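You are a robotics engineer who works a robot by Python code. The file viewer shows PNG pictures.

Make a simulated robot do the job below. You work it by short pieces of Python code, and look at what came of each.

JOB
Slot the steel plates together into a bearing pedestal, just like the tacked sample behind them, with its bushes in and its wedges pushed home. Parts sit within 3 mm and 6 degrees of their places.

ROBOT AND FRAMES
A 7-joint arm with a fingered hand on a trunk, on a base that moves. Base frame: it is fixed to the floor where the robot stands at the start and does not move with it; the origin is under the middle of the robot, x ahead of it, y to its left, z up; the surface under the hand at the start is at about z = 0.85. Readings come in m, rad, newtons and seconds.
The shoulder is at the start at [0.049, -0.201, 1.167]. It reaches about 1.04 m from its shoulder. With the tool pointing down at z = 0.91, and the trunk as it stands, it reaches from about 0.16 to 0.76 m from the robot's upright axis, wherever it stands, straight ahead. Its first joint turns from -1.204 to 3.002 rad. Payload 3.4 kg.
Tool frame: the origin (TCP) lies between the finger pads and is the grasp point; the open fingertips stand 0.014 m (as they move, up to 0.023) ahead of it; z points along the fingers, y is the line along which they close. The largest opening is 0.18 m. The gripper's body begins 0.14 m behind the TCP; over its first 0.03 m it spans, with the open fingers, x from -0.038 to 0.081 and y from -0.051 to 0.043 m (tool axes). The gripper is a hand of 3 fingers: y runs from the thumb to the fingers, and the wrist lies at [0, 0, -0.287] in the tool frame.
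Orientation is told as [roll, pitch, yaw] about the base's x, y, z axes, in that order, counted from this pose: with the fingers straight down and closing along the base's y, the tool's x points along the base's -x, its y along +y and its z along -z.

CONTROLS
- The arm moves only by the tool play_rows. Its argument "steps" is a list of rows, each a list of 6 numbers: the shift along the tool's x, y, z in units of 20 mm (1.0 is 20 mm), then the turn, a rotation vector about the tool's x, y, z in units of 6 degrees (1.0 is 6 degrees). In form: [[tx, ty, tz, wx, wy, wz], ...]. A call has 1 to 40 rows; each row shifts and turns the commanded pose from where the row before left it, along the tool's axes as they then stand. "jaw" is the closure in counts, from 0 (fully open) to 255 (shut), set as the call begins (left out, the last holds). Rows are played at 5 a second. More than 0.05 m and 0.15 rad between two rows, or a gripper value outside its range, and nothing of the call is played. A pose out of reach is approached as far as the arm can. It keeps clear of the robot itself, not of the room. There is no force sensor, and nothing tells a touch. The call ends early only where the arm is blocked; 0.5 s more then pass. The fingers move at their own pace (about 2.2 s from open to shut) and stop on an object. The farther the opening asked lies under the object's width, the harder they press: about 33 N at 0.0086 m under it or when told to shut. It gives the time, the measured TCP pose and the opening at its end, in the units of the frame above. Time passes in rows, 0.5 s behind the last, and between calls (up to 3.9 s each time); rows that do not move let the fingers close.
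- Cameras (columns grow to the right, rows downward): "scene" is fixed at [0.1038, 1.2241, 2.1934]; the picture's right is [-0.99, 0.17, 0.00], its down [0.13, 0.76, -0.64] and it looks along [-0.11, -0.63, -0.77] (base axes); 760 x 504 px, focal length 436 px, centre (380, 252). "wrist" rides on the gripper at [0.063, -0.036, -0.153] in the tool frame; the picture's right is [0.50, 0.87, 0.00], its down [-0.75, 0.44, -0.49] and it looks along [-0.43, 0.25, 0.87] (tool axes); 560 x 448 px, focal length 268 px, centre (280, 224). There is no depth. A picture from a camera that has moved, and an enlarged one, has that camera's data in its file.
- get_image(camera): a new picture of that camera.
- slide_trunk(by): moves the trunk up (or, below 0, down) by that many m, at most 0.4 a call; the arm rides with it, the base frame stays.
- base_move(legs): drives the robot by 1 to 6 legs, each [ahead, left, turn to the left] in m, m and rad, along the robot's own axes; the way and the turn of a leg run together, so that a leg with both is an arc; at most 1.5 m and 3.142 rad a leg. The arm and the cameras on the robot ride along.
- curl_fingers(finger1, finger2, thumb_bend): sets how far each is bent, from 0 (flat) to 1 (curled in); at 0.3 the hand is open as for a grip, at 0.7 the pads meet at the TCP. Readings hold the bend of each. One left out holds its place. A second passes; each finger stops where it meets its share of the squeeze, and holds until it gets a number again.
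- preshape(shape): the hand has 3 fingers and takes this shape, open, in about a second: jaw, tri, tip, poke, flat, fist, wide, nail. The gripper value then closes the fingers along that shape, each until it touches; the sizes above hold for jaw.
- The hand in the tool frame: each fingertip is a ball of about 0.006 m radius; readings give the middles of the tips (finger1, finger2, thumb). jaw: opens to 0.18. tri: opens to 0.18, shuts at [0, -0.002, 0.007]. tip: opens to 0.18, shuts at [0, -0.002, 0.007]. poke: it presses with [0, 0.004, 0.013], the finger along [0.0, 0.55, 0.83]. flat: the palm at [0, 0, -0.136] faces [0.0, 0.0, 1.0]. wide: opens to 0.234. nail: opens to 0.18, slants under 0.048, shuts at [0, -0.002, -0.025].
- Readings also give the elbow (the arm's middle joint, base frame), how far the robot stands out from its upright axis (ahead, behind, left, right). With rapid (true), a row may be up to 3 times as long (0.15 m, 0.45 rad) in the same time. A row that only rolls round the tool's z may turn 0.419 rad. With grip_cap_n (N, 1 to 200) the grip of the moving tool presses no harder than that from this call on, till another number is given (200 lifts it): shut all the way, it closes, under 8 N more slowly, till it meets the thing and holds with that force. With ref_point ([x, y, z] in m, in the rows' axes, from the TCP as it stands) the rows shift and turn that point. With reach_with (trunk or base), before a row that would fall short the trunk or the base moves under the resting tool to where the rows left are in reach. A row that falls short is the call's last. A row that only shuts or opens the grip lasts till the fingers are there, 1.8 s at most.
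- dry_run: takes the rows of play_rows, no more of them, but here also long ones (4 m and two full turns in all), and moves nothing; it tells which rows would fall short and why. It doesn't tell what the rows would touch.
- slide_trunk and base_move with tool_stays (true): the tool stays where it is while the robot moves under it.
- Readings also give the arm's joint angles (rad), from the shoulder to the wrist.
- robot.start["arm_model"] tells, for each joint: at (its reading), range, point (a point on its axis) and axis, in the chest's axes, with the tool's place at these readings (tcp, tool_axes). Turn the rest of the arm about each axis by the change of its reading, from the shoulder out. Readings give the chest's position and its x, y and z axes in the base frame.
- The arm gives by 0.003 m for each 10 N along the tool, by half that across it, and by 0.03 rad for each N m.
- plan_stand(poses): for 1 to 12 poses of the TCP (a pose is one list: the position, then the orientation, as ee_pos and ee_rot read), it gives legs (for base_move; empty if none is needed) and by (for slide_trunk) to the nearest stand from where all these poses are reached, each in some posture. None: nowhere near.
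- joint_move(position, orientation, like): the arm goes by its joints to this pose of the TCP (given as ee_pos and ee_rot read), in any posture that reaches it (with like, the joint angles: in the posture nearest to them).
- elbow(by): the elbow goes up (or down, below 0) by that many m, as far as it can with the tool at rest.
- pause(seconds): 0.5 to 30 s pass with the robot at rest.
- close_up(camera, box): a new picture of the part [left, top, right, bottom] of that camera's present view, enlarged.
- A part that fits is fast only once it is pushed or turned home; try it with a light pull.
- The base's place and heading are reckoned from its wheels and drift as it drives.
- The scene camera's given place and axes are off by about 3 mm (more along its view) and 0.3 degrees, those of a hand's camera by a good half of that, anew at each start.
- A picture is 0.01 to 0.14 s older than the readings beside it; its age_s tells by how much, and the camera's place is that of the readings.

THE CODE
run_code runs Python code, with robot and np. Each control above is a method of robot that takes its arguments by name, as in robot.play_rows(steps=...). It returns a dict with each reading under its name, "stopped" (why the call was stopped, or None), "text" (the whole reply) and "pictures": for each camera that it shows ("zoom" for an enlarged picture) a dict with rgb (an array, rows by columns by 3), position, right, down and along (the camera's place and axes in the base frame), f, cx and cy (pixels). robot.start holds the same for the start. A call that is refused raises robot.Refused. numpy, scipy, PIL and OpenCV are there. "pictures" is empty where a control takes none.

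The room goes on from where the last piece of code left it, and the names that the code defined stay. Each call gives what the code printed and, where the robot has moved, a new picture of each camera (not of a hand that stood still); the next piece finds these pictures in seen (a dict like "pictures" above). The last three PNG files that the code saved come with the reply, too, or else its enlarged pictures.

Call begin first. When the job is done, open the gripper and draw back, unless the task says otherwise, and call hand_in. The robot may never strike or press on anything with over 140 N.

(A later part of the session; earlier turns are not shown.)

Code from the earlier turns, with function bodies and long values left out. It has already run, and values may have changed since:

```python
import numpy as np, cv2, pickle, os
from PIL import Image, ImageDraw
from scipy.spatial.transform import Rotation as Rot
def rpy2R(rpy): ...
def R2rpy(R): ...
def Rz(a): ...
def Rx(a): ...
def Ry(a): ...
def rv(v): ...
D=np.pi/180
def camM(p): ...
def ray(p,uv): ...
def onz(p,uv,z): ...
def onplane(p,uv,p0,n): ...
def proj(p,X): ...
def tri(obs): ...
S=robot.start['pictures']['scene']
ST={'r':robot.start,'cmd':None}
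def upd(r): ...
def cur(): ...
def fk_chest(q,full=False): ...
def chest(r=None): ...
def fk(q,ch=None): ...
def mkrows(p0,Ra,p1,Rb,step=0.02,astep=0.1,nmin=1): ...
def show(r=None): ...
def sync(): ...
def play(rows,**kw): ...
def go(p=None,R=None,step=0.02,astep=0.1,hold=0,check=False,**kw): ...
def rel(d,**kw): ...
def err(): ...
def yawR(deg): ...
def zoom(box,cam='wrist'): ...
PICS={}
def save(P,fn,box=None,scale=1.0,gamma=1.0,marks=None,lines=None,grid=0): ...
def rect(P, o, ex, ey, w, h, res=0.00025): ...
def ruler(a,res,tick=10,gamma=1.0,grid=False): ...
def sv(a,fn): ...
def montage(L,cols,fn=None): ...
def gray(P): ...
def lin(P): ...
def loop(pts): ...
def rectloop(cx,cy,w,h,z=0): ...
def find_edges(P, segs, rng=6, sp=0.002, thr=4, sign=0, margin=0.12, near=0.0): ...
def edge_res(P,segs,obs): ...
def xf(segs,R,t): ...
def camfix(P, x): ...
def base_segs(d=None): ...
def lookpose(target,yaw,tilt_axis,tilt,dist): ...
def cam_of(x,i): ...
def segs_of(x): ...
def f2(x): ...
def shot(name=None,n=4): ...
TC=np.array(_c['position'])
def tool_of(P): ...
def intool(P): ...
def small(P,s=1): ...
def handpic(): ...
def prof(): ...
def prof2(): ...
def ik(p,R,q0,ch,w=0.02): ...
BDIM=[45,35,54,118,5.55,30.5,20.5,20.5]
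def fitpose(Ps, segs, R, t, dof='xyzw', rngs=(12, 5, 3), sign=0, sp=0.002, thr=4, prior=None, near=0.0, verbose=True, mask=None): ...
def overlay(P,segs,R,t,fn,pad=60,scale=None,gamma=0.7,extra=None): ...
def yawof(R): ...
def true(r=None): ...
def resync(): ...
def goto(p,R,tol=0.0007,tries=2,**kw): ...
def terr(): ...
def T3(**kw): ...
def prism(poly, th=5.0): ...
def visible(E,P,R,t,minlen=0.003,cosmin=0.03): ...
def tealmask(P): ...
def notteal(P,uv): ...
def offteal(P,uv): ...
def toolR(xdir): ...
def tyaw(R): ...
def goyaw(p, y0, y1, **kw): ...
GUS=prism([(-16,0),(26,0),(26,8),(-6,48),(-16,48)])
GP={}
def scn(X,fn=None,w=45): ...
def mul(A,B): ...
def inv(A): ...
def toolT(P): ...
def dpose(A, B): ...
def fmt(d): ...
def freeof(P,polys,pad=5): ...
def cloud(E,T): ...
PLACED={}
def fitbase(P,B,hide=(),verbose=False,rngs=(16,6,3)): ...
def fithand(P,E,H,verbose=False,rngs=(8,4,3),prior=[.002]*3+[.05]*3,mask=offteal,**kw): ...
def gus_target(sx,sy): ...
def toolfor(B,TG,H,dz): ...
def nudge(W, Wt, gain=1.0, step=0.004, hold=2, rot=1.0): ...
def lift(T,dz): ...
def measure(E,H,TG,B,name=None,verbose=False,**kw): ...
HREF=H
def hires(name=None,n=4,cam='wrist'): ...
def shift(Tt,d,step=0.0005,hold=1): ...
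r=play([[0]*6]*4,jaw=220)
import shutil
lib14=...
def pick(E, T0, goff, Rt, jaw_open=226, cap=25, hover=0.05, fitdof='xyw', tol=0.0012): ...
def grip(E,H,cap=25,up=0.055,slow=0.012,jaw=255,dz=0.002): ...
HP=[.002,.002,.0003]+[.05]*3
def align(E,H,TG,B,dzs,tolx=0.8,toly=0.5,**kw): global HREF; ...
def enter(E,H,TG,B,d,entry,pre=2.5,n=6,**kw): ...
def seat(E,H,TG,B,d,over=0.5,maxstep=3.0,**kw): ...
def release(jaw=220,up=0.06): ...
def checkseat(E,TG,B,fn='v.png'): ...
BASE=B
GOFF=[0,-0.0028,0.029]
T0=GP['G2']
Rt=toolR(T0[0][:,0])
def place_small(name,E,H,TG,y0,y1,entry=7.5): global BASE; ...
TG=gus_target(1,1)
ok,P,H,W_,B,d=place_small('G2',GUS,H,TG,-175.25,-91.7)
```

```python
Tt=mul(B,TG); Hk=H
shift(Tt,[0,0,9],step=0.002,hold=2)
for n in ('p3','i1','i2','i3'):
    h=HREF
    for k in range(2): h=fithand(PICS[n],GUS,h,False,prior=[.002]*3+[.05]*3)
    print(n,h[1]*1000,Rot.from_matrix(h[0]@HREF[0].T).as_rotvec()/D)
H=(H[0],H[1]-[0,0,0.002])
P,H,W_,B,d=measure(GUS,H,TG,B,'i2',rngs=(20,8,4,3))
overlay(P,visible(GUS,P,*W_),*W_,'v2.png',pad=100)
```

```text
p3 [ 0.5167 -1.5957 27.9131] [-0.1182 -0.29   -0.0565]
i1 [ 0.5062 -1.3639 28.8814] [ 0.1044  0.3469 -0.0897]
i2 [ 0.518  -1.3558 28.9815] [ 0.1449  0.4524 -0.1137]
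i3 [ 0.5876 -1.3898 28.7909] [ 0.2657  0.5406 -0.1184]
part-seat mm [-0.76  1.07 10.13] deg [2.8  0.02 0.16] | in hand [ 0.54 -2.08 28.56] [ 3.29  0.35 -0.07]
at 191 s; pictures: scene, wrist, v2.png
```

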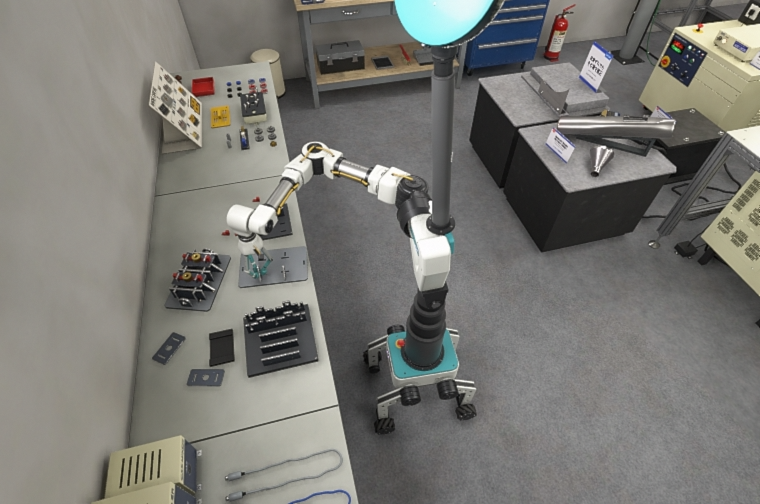

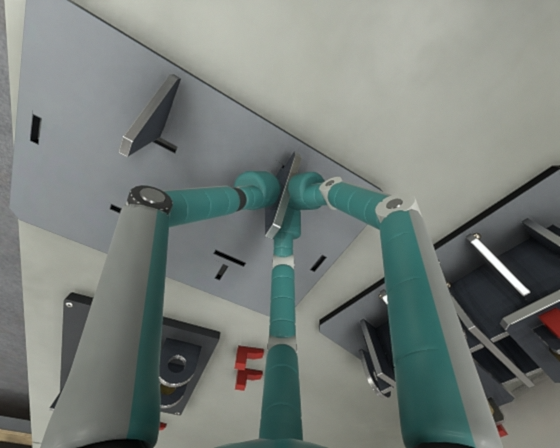

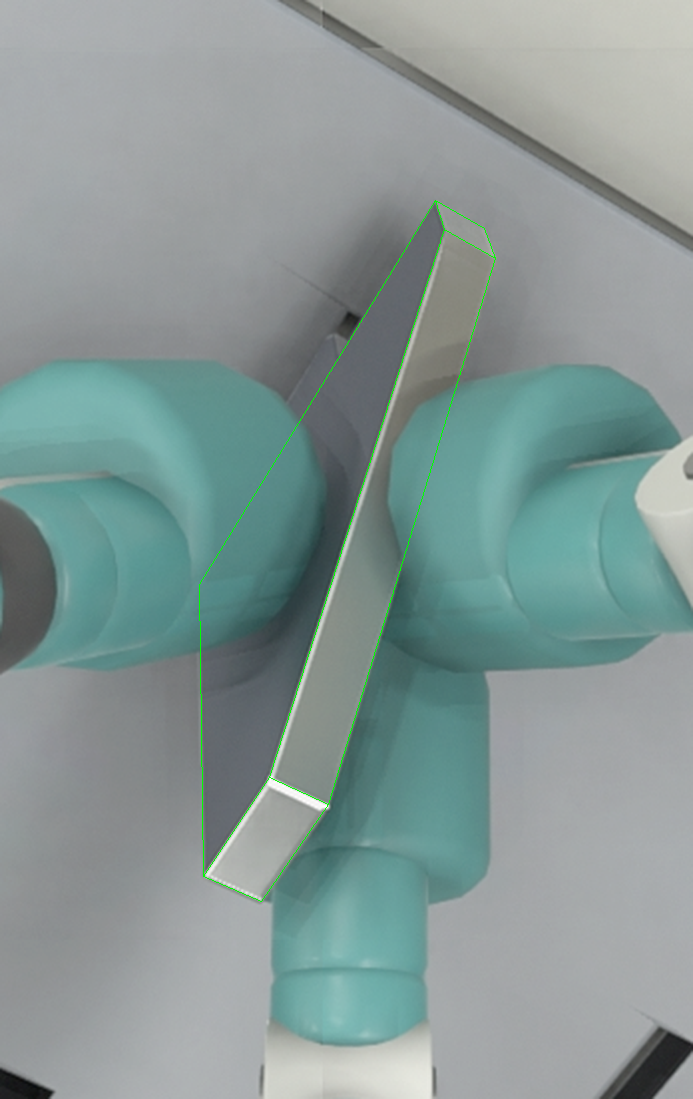

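```python
lib15 = r'''
def sceneshot(X,B,hide=()):
    # a 6x picture of the scene camera round the base plate, its camera tied to the plate's pose B
    uv=proj(S,X); x0=int(round(uv[0]-63)); y0=int(round(uv[1]-42))
    z=dict(zoom([x0,y0,x0+126.667,y0+84],'scene')); lin(z)
    T=ST.get('SB',(np.eye(3),np.zeros(3)))
    z=movecam(z,mul(B,T)) if 'SB' in ST else z
    mk=freeof(z,list(hide)+[cloud(E,mul(B,Tp)) for E,Tp in PLACED.values()],pad=4)
    Bs=fitpose(z,base_segs(BDIM),*B,'xy',rngs=(3,2) if 'SB' in ST else (14,8,4,2),sign=-1,mask=mk,verbose=False,thr=6,prior=[.003]*6)
    Bs=fitpose(z,base_segs(BDIM),*Bs,'xyw',rngs=(2,),sign=-1,mask=mk,verbose='SB' not in ST,thr=6,prior=[.001]*3+[.001]*3)
    C=mul(B,inv(Bs)); z=movecam(z,C)
    if 'SB' not in ST: ST['SB']=mul(inv(B),C)
    return z
def movecam(P,T):
    Q=dict(P); Q['position']=T[0]@np.array(P['position'])+T[1]
    for k in('right','down','along'): Q[k]=T[0]@np.array(P[k])
    return Q
'''
open('lib15.py','w').write(lib15); exec(lib15)
ST.pop('SB',None)
z=sceneshot(B[1],B,[cloud(GUS,W_)])
Ls=[proj(z,np.array(s)) for s in xf(base_segs(BDIM),*B)+xf(visible(GUS,z,*W_),*W_)+xf(visible(GUS,z,*mul(B,PLACED['G1'][1])),*mul(B,PLACED['G1'][1]))]
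save(z,'v.png',box=[130,80,630,420],scale=3,lines=Ls,gamma=0.8)
```

```text
fit d(mm) [ 0.   -0.01  0.  ] turn° [ 0.    0.   -0.01] n [141] inl 0.99 med 0.22
at 191 s; pictures: v.png
```

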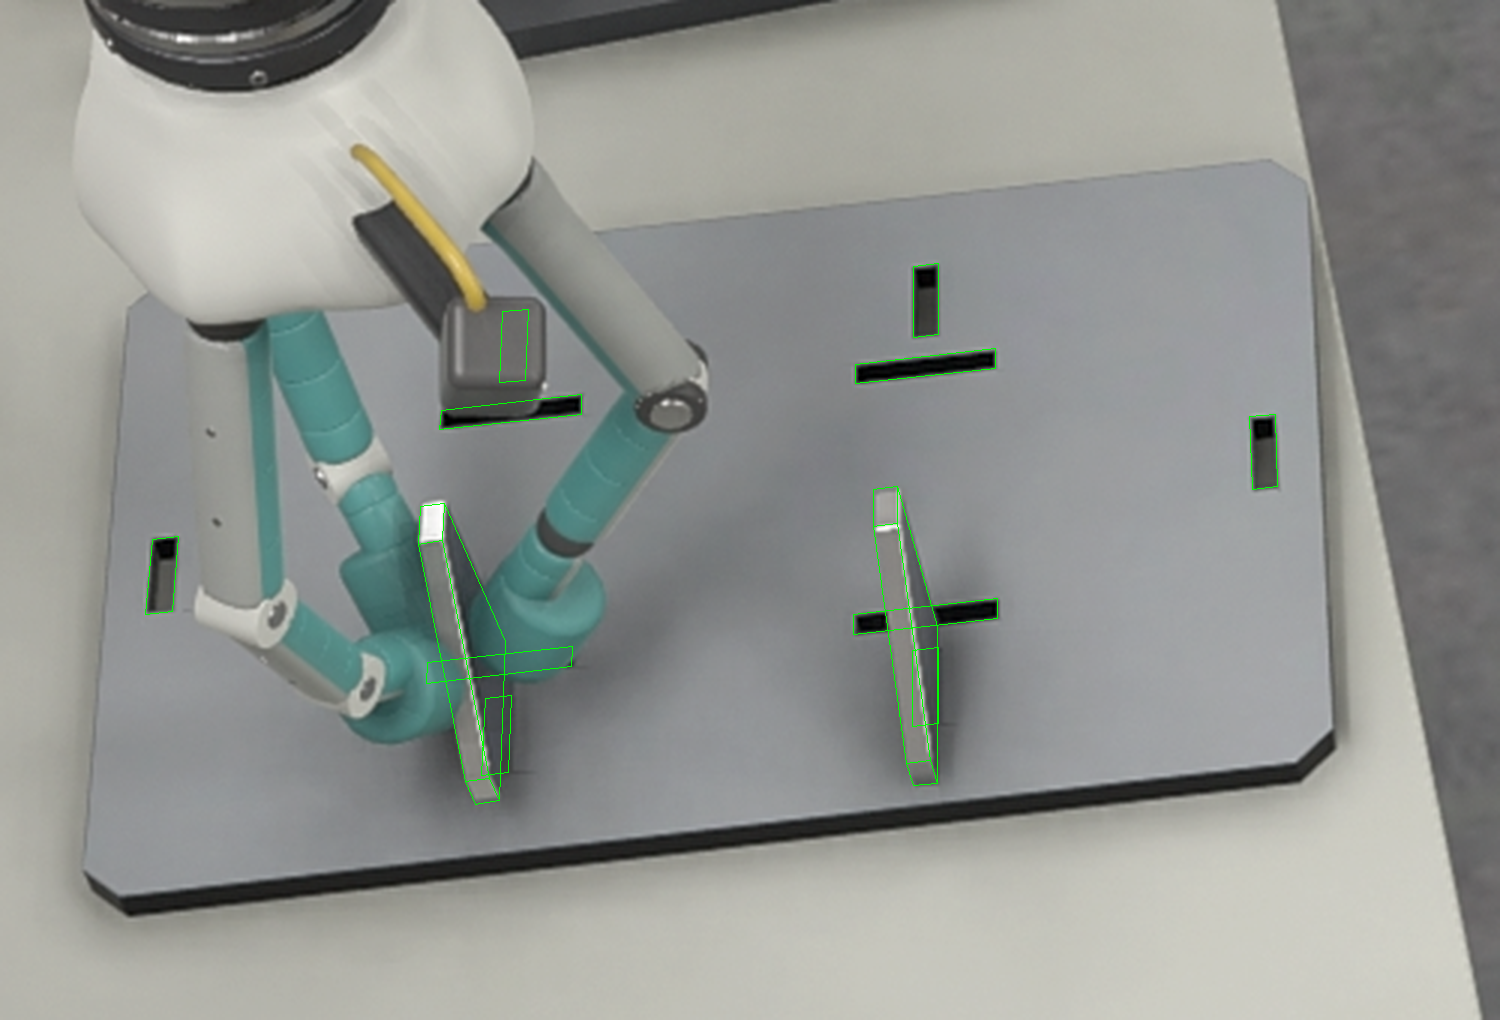

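```python
lib16 = r'''
def measure(E,H,TG,B,name=None,verbose=False,scene=True,**kw):
    kw['prior']=[.002,.002,.0005]+[.05]*3
    P=shot(name); ST['TT']=toolT(P); H=fithand(P,E,H,verbose,**kw); W=mul(ST['TT'],H); B=fitbase(P,B,[cloud(E,W)],verbose)
    if scene:
        z=sceneshot(B[1],B,[cloud(E,W)]); ST['z']=z
        W=fitpose([P,z],[visible(E,P,*W),visible(E,z,*W,cosmin=0.1)],*W,'xyzuvw',rngs=(3,2.5),mask=offteal,prior=[.002]*3+[.05]*3,verbose=verbose,sp=0.0015)
        H=mul(inv(ST['TT']),W)
    d=dpose(W,mul(B,TG)); print('part-seat',fmt(d),'| in hand',np.round(H[1]*1000,2),np.round(Rot.from_matrix(H[0]@HREF[0].T).as_rotvec()/D,2))
    return P,H,W,B,d
def both(E,W,P,fn='v2.png',extra=[]):
    overlay(P,visible(E,P,*W),*W,'t1.png',pad=70,scale=None); z=ST['z']; overlay(z,visible(E,z,*W),*W,'t2.png',pad=40,scale=4)
    a,b=[np.asarray(Image.open(f)) for f in('t1.png','t2.png')]; os.remove('t1.png'); os.remove('t2.png')
    out=np.zeros((max(a.shape[0],b.shape[0]),a.shape[1]+b.shape[1],3),np.uint8); out[:a.shape[0],:a.shape[1]]=a; out[:b.shape[0],a.shape[1]:]=b
    s=min(1,1500/out.shape[1],900/out.shape[0]); sv(cv2.resize(out,None,fx=s,fy=s,interpolation=cv2.INTER_AREA),fn)
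'''
open('lib16.py','w').write(lib16); exec(lib16)
P,H,W_,B,d=align(GUS,H,TG,B,[0.011,0.0095])
both(GUS,W_,P)
```

```text
part-seat mm [-0.22  1.06 13.46] deg [2.18 1.77 0.35] | in hand [ 0.84 -2.23 25.73] [-0.92 -1.9  -0.39]
part-seat mm [-0.47  0.52 10.27] deg [0.34 0.21 0.29] | in hand [ 0.92 -2.31 25.81] [-0.75 -1.72 -0.39]
part-seat mm [ 0.78 -0.69 11.22] deg [0.19 0.51 0.34] | in hand [ 0.93 -2.3  25.44] [-0.89 -2.05 -0.43]
part-seat mm [-0.86  0.25  9.44] deg [0.28 0.23 0.33] | in hand [ 0.94 -2.3  25.73] [-0.77 -1.77 -0.39]
part-seat mm [ 0.26 -0.16 11.04] deg [-0.55  2.    0.49] | in hand [ 1.06 -2.31 23.42] [-1.69 -3.53 -0.73]
at 194 s; pictures: scene, wrist, v2.png
```

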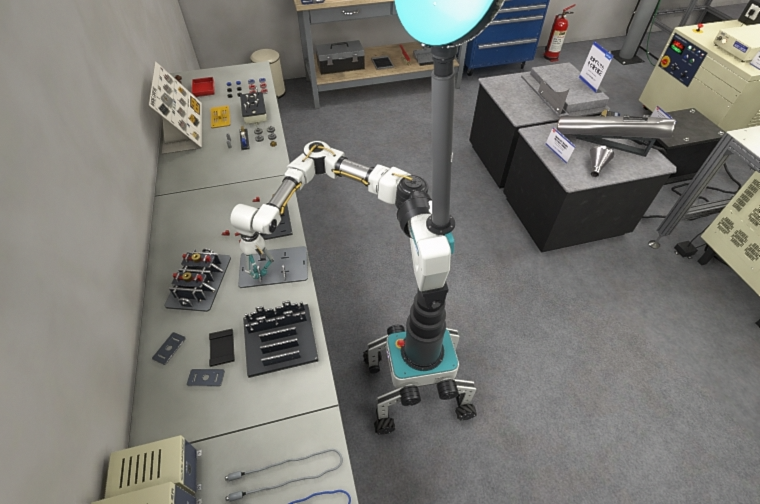

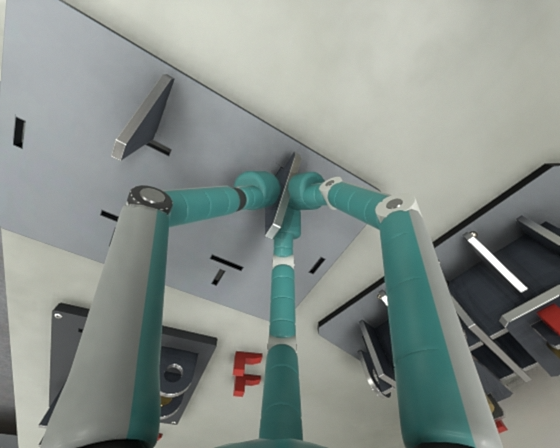

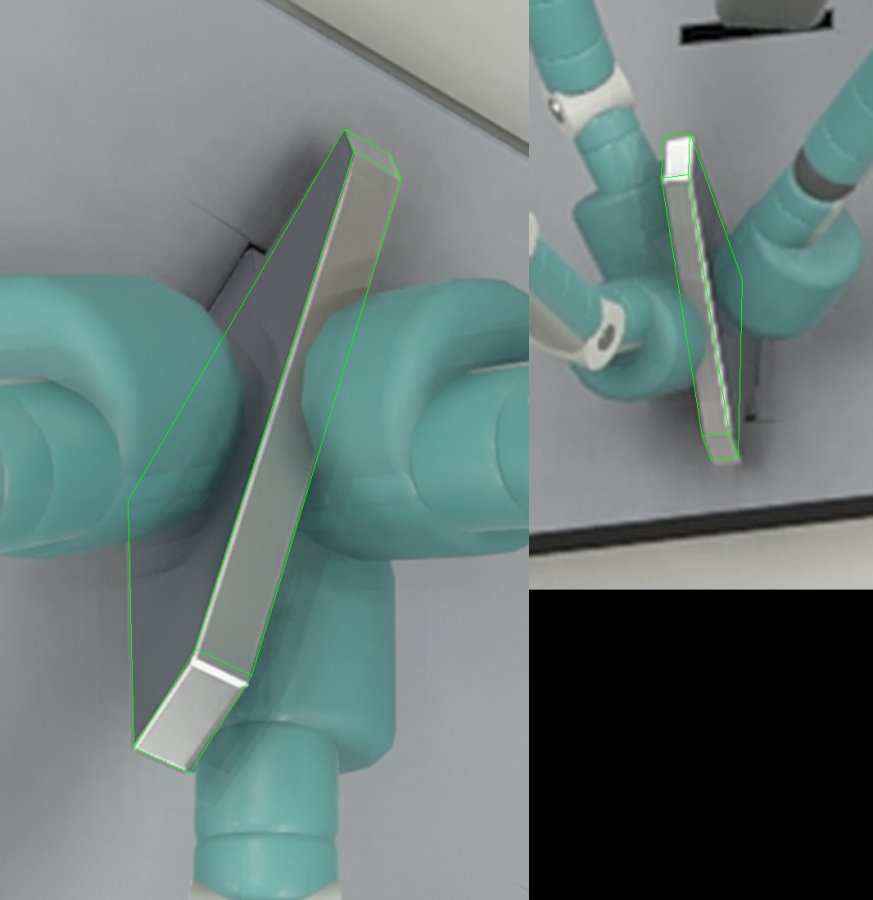

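```python
Tt=mul(B,TG); shift(Tt,[0,0,8],step=0.002,hold=2)
H=(HREF[0],np.array([0.0006,-0.00215,0.027]))
def toolinbase(n=2):
    global B
    P=shot(None,n); W=mul(toolT(P),H); B=fitbase(P,B,[cloud(GUS,W)],rngs=(8,3,2)); T=mul(inv(B),toolT(P)); return T,P
T0,_=toolinbase(); c0=ST['cmd'][0].copy(); Rb=B[0].copy()
seq=[[0.4,0,0]]*6+[[-0.4,0,0]]*6+[[0,0,-0.8]]*5+[[0,0,0.8]]*5+[[0,0,0]]*2
for s in seq:
    rel(Rb@np.array(s)/1000,hold=2); T,P=toolinbase()
    c=Rb.T@(ST['cmd'][0]-c0)*1000; m=(T[1]-T0[1])*1000
    print(np.round(c,1),'err',np.round(m-c,2),'rot',np.round(Rot.from_matrix(T[0]@T0[0].T).as_rotvec()*1000,1),np.round(ST['r']['joint angles'],3),ST['r']['chest position'])
Image.new('RGB',(8,8)).save('v.png')
```

```text
[0.4 0.  0. ] err [-0.51  0.14 -0.25] rot [0.4 0.1 0.2] [ 1.738  0.745 -1.632  1.822  1.571 -1.515  1.096] [-0.22, 0.3485, 1.1739]
[0.8 0.  0. ] err [-0.96  0.08 -0.26] rot [ 0.5 -0.   0.1] [ 1.738  0.745 -1.632  1.822  1.571 -1.515  1.096] [-0.22, 0.3485, 1.1739]
[1.2 0.  0. ] err [-1.36  0.07 -0.25] rot [ 0.5 -0.   0.1] [ 1.738  0.745 -1.632  1.822  1.571 -1.515  1.096] [-0.22, 0.3485, 1.1739]
[1.6 0.  0. ] err [-1.77  0.09 -0.24] rot [ 0.5 -0.1  0.1] [ 1.738  0.745 -1.632  1.822  1.571 -1.515  1.096] [-0.22, 0.3485, 1.1739]
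[2. 0. 0.] err [-1.96  0.25  0.22] rot [-0.3  0.8  0.3] [ 1.738  0.744 -1.632  1.82   1.573 -1.517  1.096] [-0.22, 0.3485, 1.1739]
[2.4 0.  0. ] err [-2.31  0.26  0.23] rot [-0.4  0.6  0.3] [ 1.738  0.744 -1.632  1.82   1.573 -1.517  1.096] [-0.22, 0.3485, 1.1739]
[2. 0. 0.] err [-1.94  0.22  0.2 ] rot [-0.4  0.6  0.3] [ 1.738  0.744 -1.632  1.82   1.573 -1.517  1.096] [-0.22, 0.3485, 1.1739]
[1.6 0.  0. ] err [-1.54  0.21  0.2 ] rot [-0.3  0.5  0.3] [ 1.738  0.744 -1.632  1.82   1.573 -1.517  1.096] [-0.22, 0.3485, 1.1739]
[1.2 0.  0. ] err [-1.79  0.47 -0.34] rot [-0.3  0.6 -0.1] [ 1.738  0.745 -1.632  1.824  1.571 -1.515  1.098] [-0.22, 0.3485, 1.1739]
[0.8 0.  0. ] err [-2.38 -0.37 -0.72] rot [ 1.5 -0.3  0.3] [ 1.737  0.749 -1.632  1.827  1.571 -1.515  1.098] [-0.2201, 0.3484, 1.174]
[0.4 0.  0. ] err [-2.02 -0.32 -0.84] rot [0.9 0.1 0.4] [ 1.737  0.749 -1.632  1.827  1.571 -1.515  1.098] [-0.22, 0.3485, 1.1739]
[0. 0. 0.] err [-1.59 -0.24 -0.86] rot [0.5 0.2 0.5] [ 1.737  0.747 -1.632  1.827  1.571 -1.515  1.098] [-0.22, 0.3485, 1.1739]
[-0.  -0.  -0.8] err [-2.29  0.21 -0.71] rot [-2.3 -0.   0.5] [ 1.737  0.749 -1.634  1.829  1.569 -1.515  1.101] [-0.22, 0.3485, 1.1739]
[-0.  -0.  -1.6] err [-0.79  0.09 -0.49] rot [-0.1  2.1 -0.6] [ 1.735  0.747 -1.634  1.826  1.569 -1.513  1.098] [-0.22, 0.3485, 1.1739]
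[-0.  -0.  -2.4] err [-0.6   0.23 -0.18] rot [-0.2  1.3 -0.2] [ 1.735  0.745 -1.634  1.824  1.569 -1.513  1.098] [-0.22, 0.3485, 1.1739]
[-0.  -0.  -3.2] err [-0.6  -0.2  -0.11] rot [-0.4 -0.7  1.2] [ 1.733  0.747 -1.634  1.822  1.567 -1.511  1.096] [-0.22, 0.3484, 1.1739]
[-0. -0. -4.] err [-0.13 -0.24 -0.02] rot [-0.3  0.6  0.7] [ 1.731  0.745 -1.634  1.822  1.566 -1.511  1.096] [-0.22, 0.3485, 1.1739]
[-0.  -0.  -3.2] err [-0.89  0.08 -0.41] rot [-0.9  0.5  0.2] [ 1.731  0.747 -1.634  1.824  1.566 -1.511  1.098] [-0.22, 0.3485, 1.174]
[-0.  -0.  -2.4] err [-0.86  0.04 -1.18] rot [-0.8  0.4  0.3] [ 1.733  0.747 -1.634  1.824  1.567 -1.511  1.098] [-0.22, 0.3485, 1.1739]
[-0.  -0.  -1.6] err [-0.64  0.14 -0.56] rot [-0.9 -0.   0.5] [ 1.733  0.745 -1.632  1.824  1.569 -1.515  1.096] [-0.22, 0.3485, 1.1739]
[-0.  -0.  -0.8] err [-0.18 -0.43  0.18] rot [-0.1  0.5  0.3] [ 1.735  0.745 -1.63   1.822  1.571 -1.517  1.094] [-0.22, 0.3485, 1.1739]
[0. 0. 0.] err [-0.1  -0.2  -0.66] rot [-0.2  0.6  0.1] [ 1.735  0.745 -1.63   1.822  1.571 -1.517  1.096] [-0.22, 0.3485, 1.1739]
[0. 0. 0.] err [-0.14 -0.17 -0.68] rot [-0.2  0.5  0.2] [ 1.735  0.745 -1.63   1.822  1.571 -1.517  1.096] [-0.22, 0.3485, 1.1739]
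[0. 0. 0.] err [-0.11 -0.22 -0.68] rot [-0.2  0.6  0.1] [ 1.735  0.745 -1.63   1.822  1.571 -1.517  1.094] [-0.22, 0.3485, 1.1739]
at 212 s; pictures: scene, wrist, v.png
```

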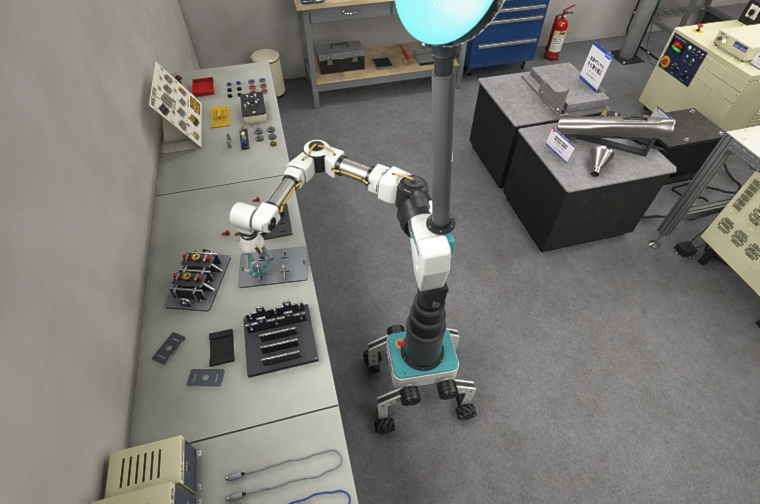

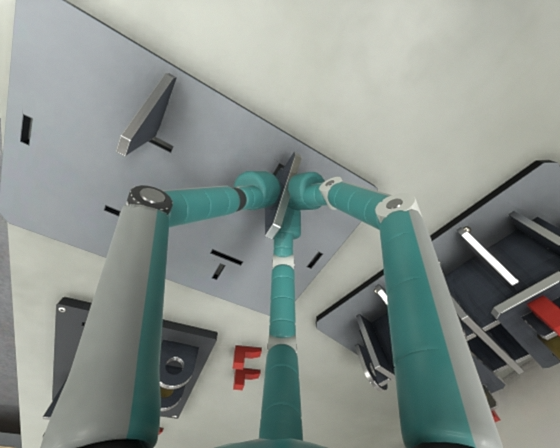

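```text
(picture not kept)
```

```python
lib17 = r'''
def measure(E,H,TG,B,name=None,verbose=False,dof='xyuw',rngs=(10,5,3),**kw):
    P=shot(name); ST['TT']=toolT(P); T=intool(P)
    H=fitpose(T,visible(E,T,*H),*H,dof,rngs=rngs,mask=offteal,prior=[.002,.002,.0005,.05,.01,.05],verbose=verbose)
    W=mul(ST['TT'],H); B=fitbase(P,B,[cloud(E,W)],verbose)
    d=dpose(W,mul(B,TG)); print('part-seat',fmt(d),'| in hand',np.round(H[1]*1000,2),np.round(Rot.from_matrix(HREF[0].T@H[0]).as_rotvec()/D,2))
    return P,H,W,B,d
def anchor(H,dz):
    # the part is really dz (m) higher than estimated: slide it along the camera's ray
    v=TC-H[1]; return (H[0],H[1]+v*dz/abs(v[2]))
def aimed(TG,y,z,u,entry,x=0):
    # pose with the tab's lower edge at (x, y) and the shoulder at z, leaning by u
    R=Rx(u*D); t=np.array([x,y,z-entry])/1000+R@[0,0,entry/1000]; return mul(TG,(R,t))
def tabxy(d,entry): return np.array([d[0][0]-entry*d[1][1]*D,d[0][1]+entry*d[1][0]*D])
def approach(E,H,TG,B,y0,u,entry,zs=(4.5,3.0),**kw):
    global HREF
    HREF=H; P,H,W,B,d=measure(E,H,TG,B,'i1',**kw)
    for k,z in enumerate(zs):
        A=aimed(TG,y0,entry+z,u,entry); e=dpose(W,mul(B,A))
        nudge(W,mul(B,A),rot=1.0 if np.abs(e[1]).max()>0.3 else 0.0)
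        P,H,W,B,d=measure(E,H,TG,B,'i2',**kw)
    return P,H,W,B,d
def touch(E,H,TG,B,d,y0,entry,pre=2.2,**kw):
    Tt=mul(B,TG); zc=d[0][2]; zs=[]
    for i in range(9):
        xy=tabxy(d,entry); free=(zc-d[0][2])>-0.8
        ex=-0.5*xy[0] if abs(xy[0])>0.7 and free else 0; ey=0.5*(y0-xy[1]) if abs(y0-xy[1])>0.9 and free and d[0][2]>entry+1.5 else 0
        shift(Tt,[ex,ey,-1.3],step=0.001,hold=2); zc-=1.3
        P,H,W,B,d=measure(E,H,TG,B,'i3',**kw); zs.append(d[0][2])
        if d[0][2]<entry-4: return 'in',P,H,W,B,d
        if d[0][2]-zc>pre and len(zs)>1 and zs[-2]-zs[-1]<0.6: return 'rim',P,H,W,B,d
    return '?',P,H,W,B,d
def sweep(E,H,TG,B,d,entry,sgn,n=9,stepy=0.7,**kw):
    Tt=mul(B,TG); z0=d[0][2]
    for i in range(n):
        xy=tabxy(d,entry)
        shift(Tt,[-0.5*xy[0] if abs(xy[0])>0.6 else 0,sgn*stepy,0],step=0.00035,hold=2)
        P,H,W,B,d=measure(E,H,TG,B,'i3',**kw)
        if d[0][2]<z0-1.1: return True,P,H,W,B,d
        if tabxy(d,entry)[1]*sgn>1.2: break
    return False,P,H,W,B,d
'''
open('lib17.py','w').write(lib17); exec(lib17)
h=fithand(PICS['i1'],GUS,(HREF[0],np.array([0.0005,-0.0021,0.0285])),prior=[.002,.002,.002,.05,.003,.05]); print(h[1])
H=anchor(h,h[1][2]-0.0265)
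P,H,W_,B,d=approach(GUS,H,TG,B,1.5,3,7.5)
st,P,H,W_,B,d=touch(GUS,H,TG,B,d,1.5,7.5); print(st,tabxy(d,7.5))
overlay(P,visible(GUS,P,*W_),*W_,'v.png',pad=70)
```

```text
[ 0.0005 -0.0021  0.0286]
part-seat mm [ 0.4  -1.12 15.49] deg [ 0.79 -1.59  0.57] | in hand [ 1.   -2.24 26.5 ] [-0.27 -0.    0.54]
part-seat mm [ 0.74  2.15 13.04] deg [ 3.07 -0.13 -0.64] | in hand [ 1.57 -2.49 26.5 ] [-0.16 -0.    0.19]
part-seat mm [ 0.88  1.15 10.39] deg [ 2.63 -0.08 -0.14] | in hand [ 1.56 -2.46 26.5 ] [-0.2 -0.   0.2]
part-seat mm [ 0.08 -0.1   8.56] deg [ 2.64 -0.15 -0.13] | in hand [ 1.56 -2.46 26.5 ] [-0.2  -0.    0.21]
part-seat mm [0.45 0.46 7.07] deg [ 2.5  -0.09 -0.08] | in hand [ 1.58 -2.42 26.5 ] [-0.31 -0.    0.28]
part-seat mm [-0.01  0.6   6.89] deg [ 1.26 -0.13  0.41] | in hand [ 1.61 -1.89 26.5 ] [-1.48 -0.    0.73]
part-seat mm [0.45 0.58 6.44] deg [ 0.31 -0.12  0.17] | in hand [ 1.67 -1.49 26.5 ] [-2.38 -0.01  0.51]
part-seat mm [0.45 0.36 2.97] deg [-0.41 -0.09  0.55] | in hand [ 1.65 -1.26 26.5 ] [-3.16 -0.01  0.86]
in [0.4611 0.31  ]
at 219 s; pictures: scene, wrist, v.png
```

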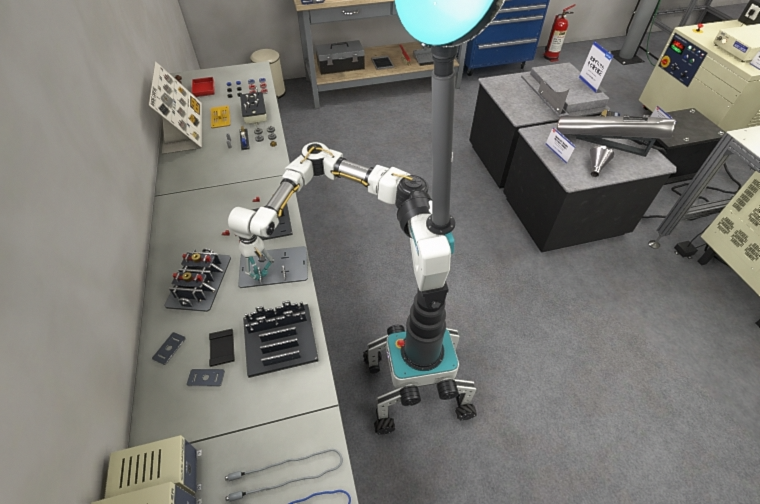

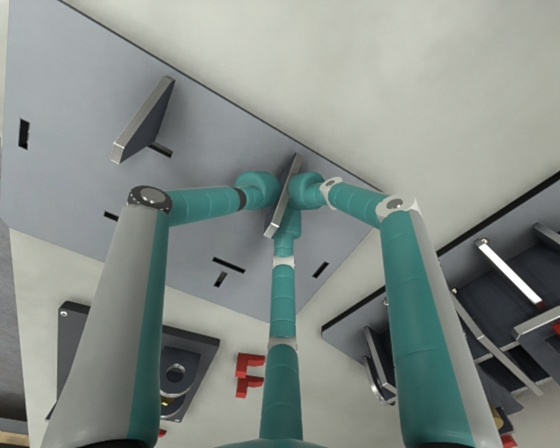

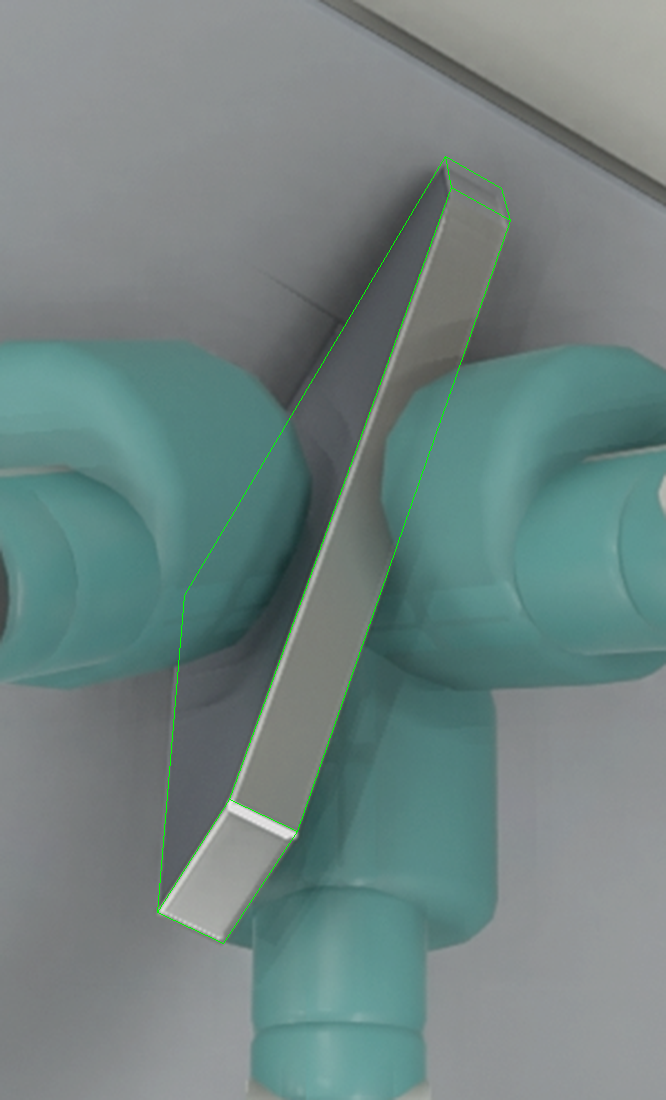

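```python
def seat(E,H,TG,B,d,over=0.8,maxstep=3.0,hz=22,done=0.6,**kw):
    Tt=mul(B,TG); lag=0
    for i in range(16):
        z0=d[0][2]; s=maxstep if z0>maxstep+1 else max(z0,0)+over
        shift(Tt,[-0.5*(d[0][0]+hz*d[1][1]*D),-0.5*(d[0][1]-hz*d[1][0]*D),-s],step=0.001,hold=2)
        P,H,W,B,d=measure(E,H,TG,B,'i4',**kw)
        lag=max(0,lag+s-(z0-d[0][2]))
        if d[0][2]<done: return True,P,H,W,B,d
        if lag>3: print('stuck'); break
    return False,P,H,W,B,d
ok,P,H,W_,B,d=seat(GUS,H,TG,B,d)
if ok:
    release(); PLACED['G2']=(GUS,TG); BASE=checkseat(GUS,TG,B); print(BASE[1],yawof(BASE[0]))
```

```text
part-seat mm [0.44 0.29 0.49] deg [ 0.15 -0.1   0.51] | in hand [ 1.66 -1.5  26.5 ] [-2.57 -0.    0.81]
fit d(mm) [-0.04 -0.17 -0.39] turn° [-0.03  0.01  0.  ] n [130] inl 0.96 med 0.07
fit d(mm) [-0.49  0.14  0.  ] turn° [ 0.29  0.   -0.04] n [93] inl 0.85 med 0.41
seated mm [0.13 0.49 0.  ] deg [ 0.29 -0.   -0.04]
[0.3271 0.1216 0.8576] -1.7679698342445986
at 224 s; pictures: scene, wrist, v.png
```

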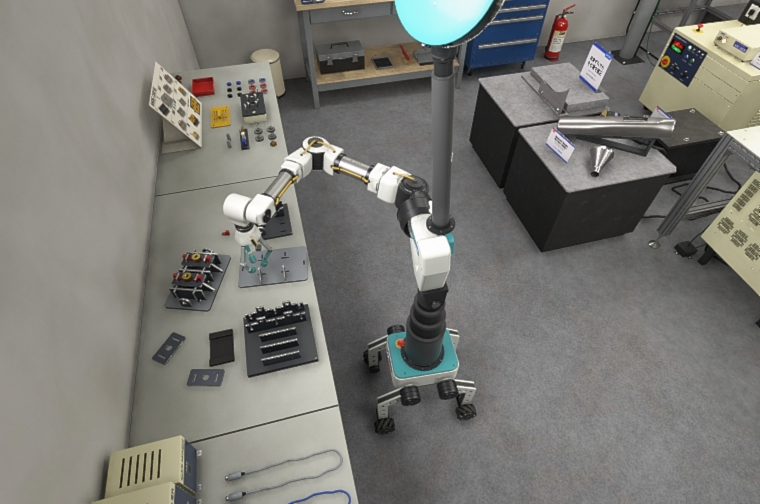

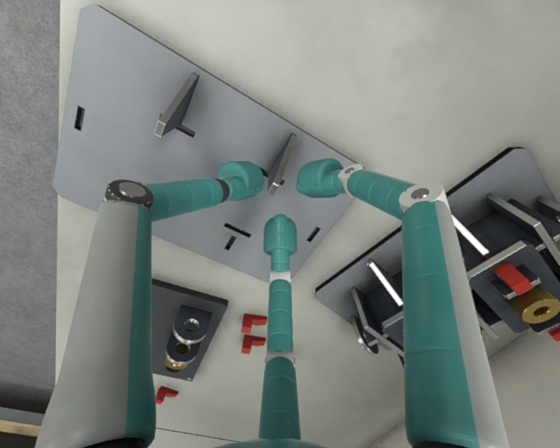

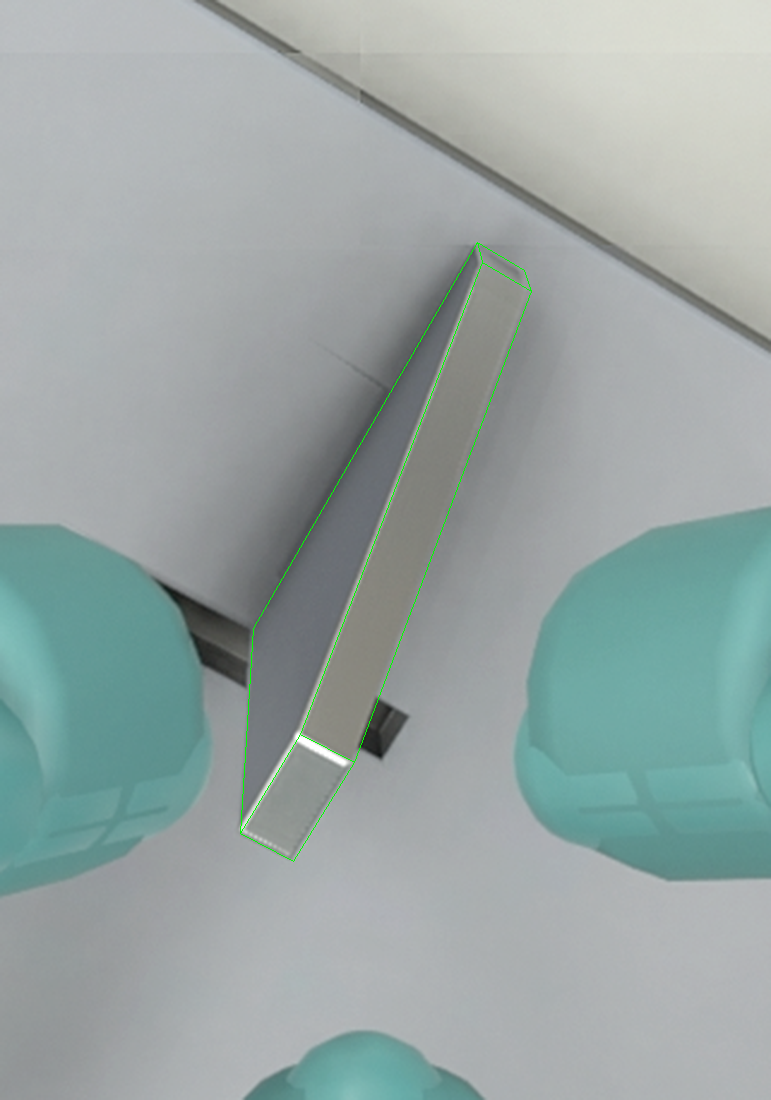

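```python
def grip(E,H,cap=25,up=0.055,slow=0.012,jaw=255,dz=0.003,dof='xyuw'):
    r=play([[0]*6]*5,jaw=jaw,grip_cap_n=cap); print('tips',r['fingertips'],r['grip_width'])
    rel([0,0,slow],step=0.003); rel([0,0,up-slow],step=0.01,hold=2)
    P=shot('p3'); T=intool(P); H=(H[0],H[1]-[0,0,dz])
    H=fitpose(T,visible(E,T,*H),*H,dof,rngs=(14,6,3),mask=offteal,prior=[.002,.002,.002,.05,.01,.05])
    h=fithand(P,E,H,True,prior=[.002,.002,.002,.05,.003,.05]); print('in hand',H[1],'free',h[1])
    overlay(T,visible(E,T,*H),*H,'v.png',pad=70)
    return H
def place_small(name,E,H,TG,y0,y1,entry=7.5,u=3,yo=1.3):
    global BASE
    rel([0,0,0.025],step=0.0125)
    p,R=toolfor(BASE,TG,H,0.08); goyaw(p,y0,y1)
    resync(); p,R=toolfor(BASE,aimed(TG,yo,entry,u,entry),H,0.011); go(p+[0,0,0.03],R,step=0.015); go(p,R,step=0.01,hold=3); show()
    P,H,W,B,d=approach(E,H,TG,BASE,yo,u,entry,zs=(6,4))
    st,P,H,W,B,d=touch(E,H,TG,B,d,yo,entry); print(st,tabxy(d,entry)); ok=st=='in'
    if st=='rim':
        H=anchor(H,(entry-0.3-d[0][2])/1000); P,H,W,B,d=measure(E,H,TG,B,'i3')
        ok,P,H,W,B,d=sweep(E,H,TG,B,d,entry,-np.sign(tabxy(d,entry)[1]))
    if ok: ok,P,H,W,B,d=seat(E,H,TG,B,d)
    if ok:
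        release(); PLACED[name]=(E,TG); BASE=checkseat(E,TG,B)
    else: overlay(P,visible(E,P,*W),*W,'v2.png',pad=100)
    return ok,P,H,W,B,d
rel([0,0,0.02])
T0=GP['G3']; Rt=toolR(T0[0][:,0])
go(T0[1]+[0,0,0.11],Rt,astep=0.14,step=0.025,check=True)
H=pick(GUS,T0,GOFF,Rt)
H=grip(GUS,H)
```

```text
fit d(mm) [-1.51  2.42  0.  ] turn° [0.   0.   0.14] n [88] inl 0.78 med 0.48
in tool, off by [ 0.4 -0.1  0.3]
tips [[0.0035, 0.0042, 0.0053], [-0.0043, 0.0048, 0.0049], [0.0007, -0.0079, 0.005]] 0.0089
fit d(mm) [-0.71  0.8   0.  ] turn° [0.86 0.   0.16] n [78] inl 0.95 med 0.09
fit d(mm) [ 0.07 -0.03 -0.24] turn° [-0.03 -0.01  0.04] n [78] inl 0.95 med 0.08
in hand [-0.0003 -0.0021  0.0263] free [-0.0002 -0.0021  0.0261]
at 236 s; pictures: scene, wrist, v.png
```

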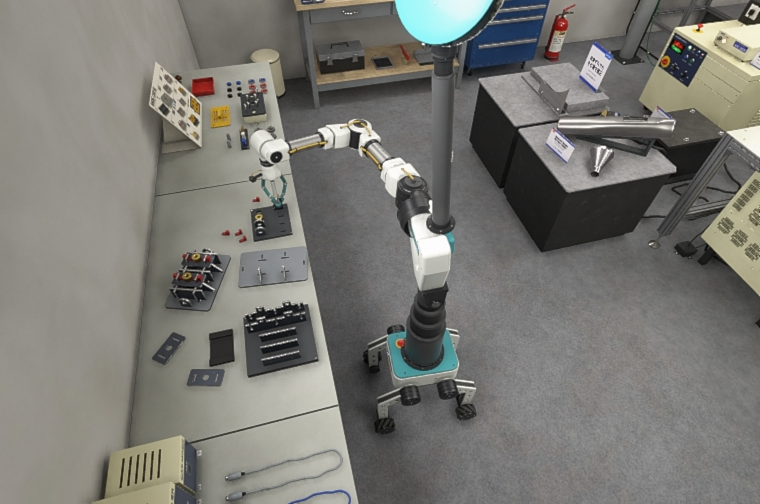

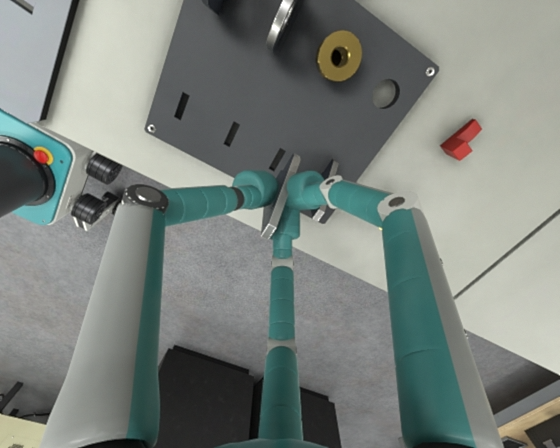

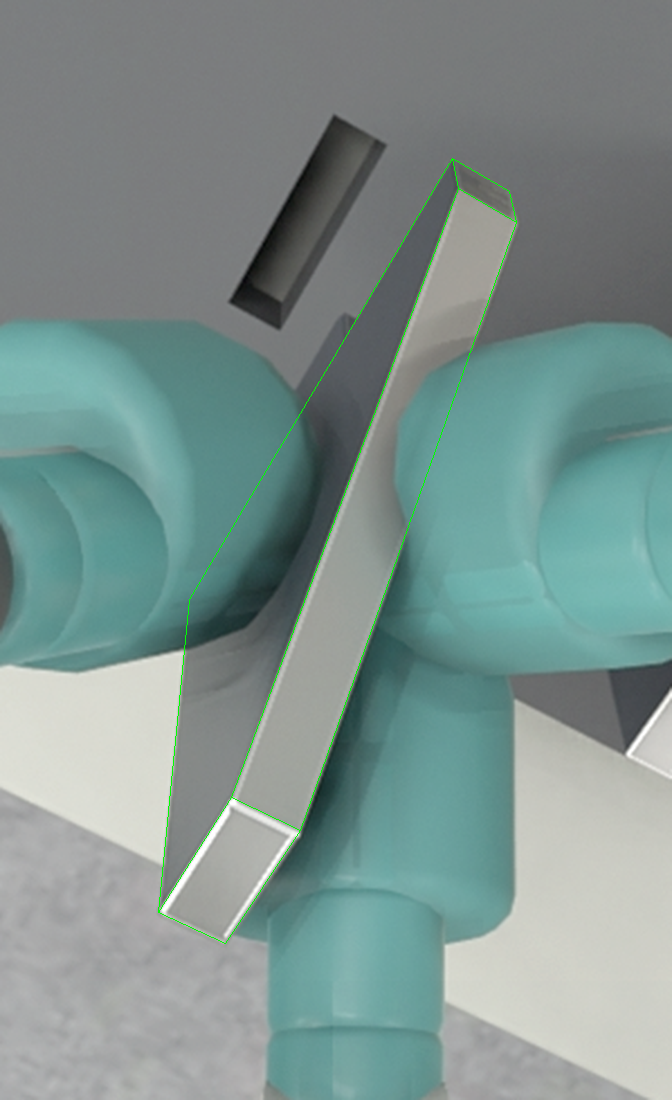

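```python
TG=gus_target(1,-1)
ok,P,H,W_,B,d=place_small('G3',GUS,H,TG,-175.25,88.3); print(ok)
```

```text
t 247.4 pos [0.369  0.0658 0.9018] rpy° [-2.01 -0.11 88.06] w 0.009 q [ 1.61  0.92 -1.44  1.8   1.53 -1.64 -2.24]  
part-seat mm [ 1.39  2.7  17.1 ] deg [ 3.08 -0.04  0.03] | in hand [-0.23 -2.04 26.31] [ 0.17  0.   -0.02]
part-seat mm [-0.63  0.65 13.75] deg [ 3.1  -0.03  0.03] | in hand [-0.23 -2.04 26.31] [ 0.17 -0.   -0.  ]
part-seat mm [-1.06  0.54 11.51] deg [ 3.11 -0.05  0.04] | in hand [-0.23 -2.04 26.31] [ 0.18 -0.   -0.  ]
part-seat mm [-0.68  1.   10.15] deg [ 3.09 -0.03  0.06] | in hand [-0.24 -2.04 26.31] [ 0.19 -0.    0.01]
part-seat mm [0.02 1.13 9.28] deg [ 3.03 -0.1   0.12] | in hand [-0.23 -2.03 26.31] [ 0.16 -0.    0.02]
part-seat mm [-0.18  1.51  7.64] deg [ 3.06 -0.05  0.07] | in hand [-0.23 -2.03 26.31] [ 0.16 -0.    0.02]
part-seat mm [-0.54  0.91  7.2 ] deg [ 3.06 -0.07  0.1 ] | in hand [-0.24 -2.02 26.31] [ 0.15 -0.    0.03]
part-seat mm [-0.    1.4   6.18] deg [ 3.21 -0.05  0.13] | in hand [-0.27 -2.05 26.31] [ 0.34 -0.    0.03]
part-seat mm [-0.2   1.09  5.98] deg [ 4.24 -0.08  0.08] | in hand [-0.32 -2.27 26.31] [1.23 0.   0.02]
rim [-0.1916  1.6402]
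part-seat mm [0.1  1.15 7.14] deg [ 4.1  -0.08  0.34] | in hand [-0.  -2.4 25.1] [ 1.1  -0.    0.28]
part-seat mm [0.03 0.97 6.92] deg [ 5.3  -0.08  0.31] | in hand [-0.05 -2.63 25.1 ] [2.23 0.   0.28]
part-seat mm [0.01 0.97 6.94] deg [ 5.3  -0.09  0.32] | in hand [-0.05 -2.62 25.1 ] [2.22 0.   0.29]
part-seat mm [-0.24 -0.82  5.09] deg [ 4.87 -0.12  0.52] | in hand [ 0.04 -2.61 25.1 ] [ 1.98 -0.    0.45]
part-seat mm [ 0.53 -0.12  2.4 ] deg [ 4.12 -0.12  0.55] | in hand [ 0.08 -2.31 25.1 ] [ 1.28 -0.01  0.44]
part-seat mm [0.58 0.07 0.5 ] deg [ 2.78 -0.12  0.53] | in hand [-0.03 -1.72 25.1 ] [ 0.01 -0.01  0.4 ]
fit d(mm) [ 0.94 -0.84  1.78] turn° [ 0.03  0.21 -0.05] n [151] inl 0.96 med 0.15
fit d(mm) [ 0.18 -0.77  0.  ] turn° [ 0.27  0.   -0.17] n [110] inl 0.95 med 0.27
seated mm [0.76 0.21 0.  ] deg [ 0.27 -0.   -0.17]
True
at 264 s; pictures: scene, wrist, v.png
```

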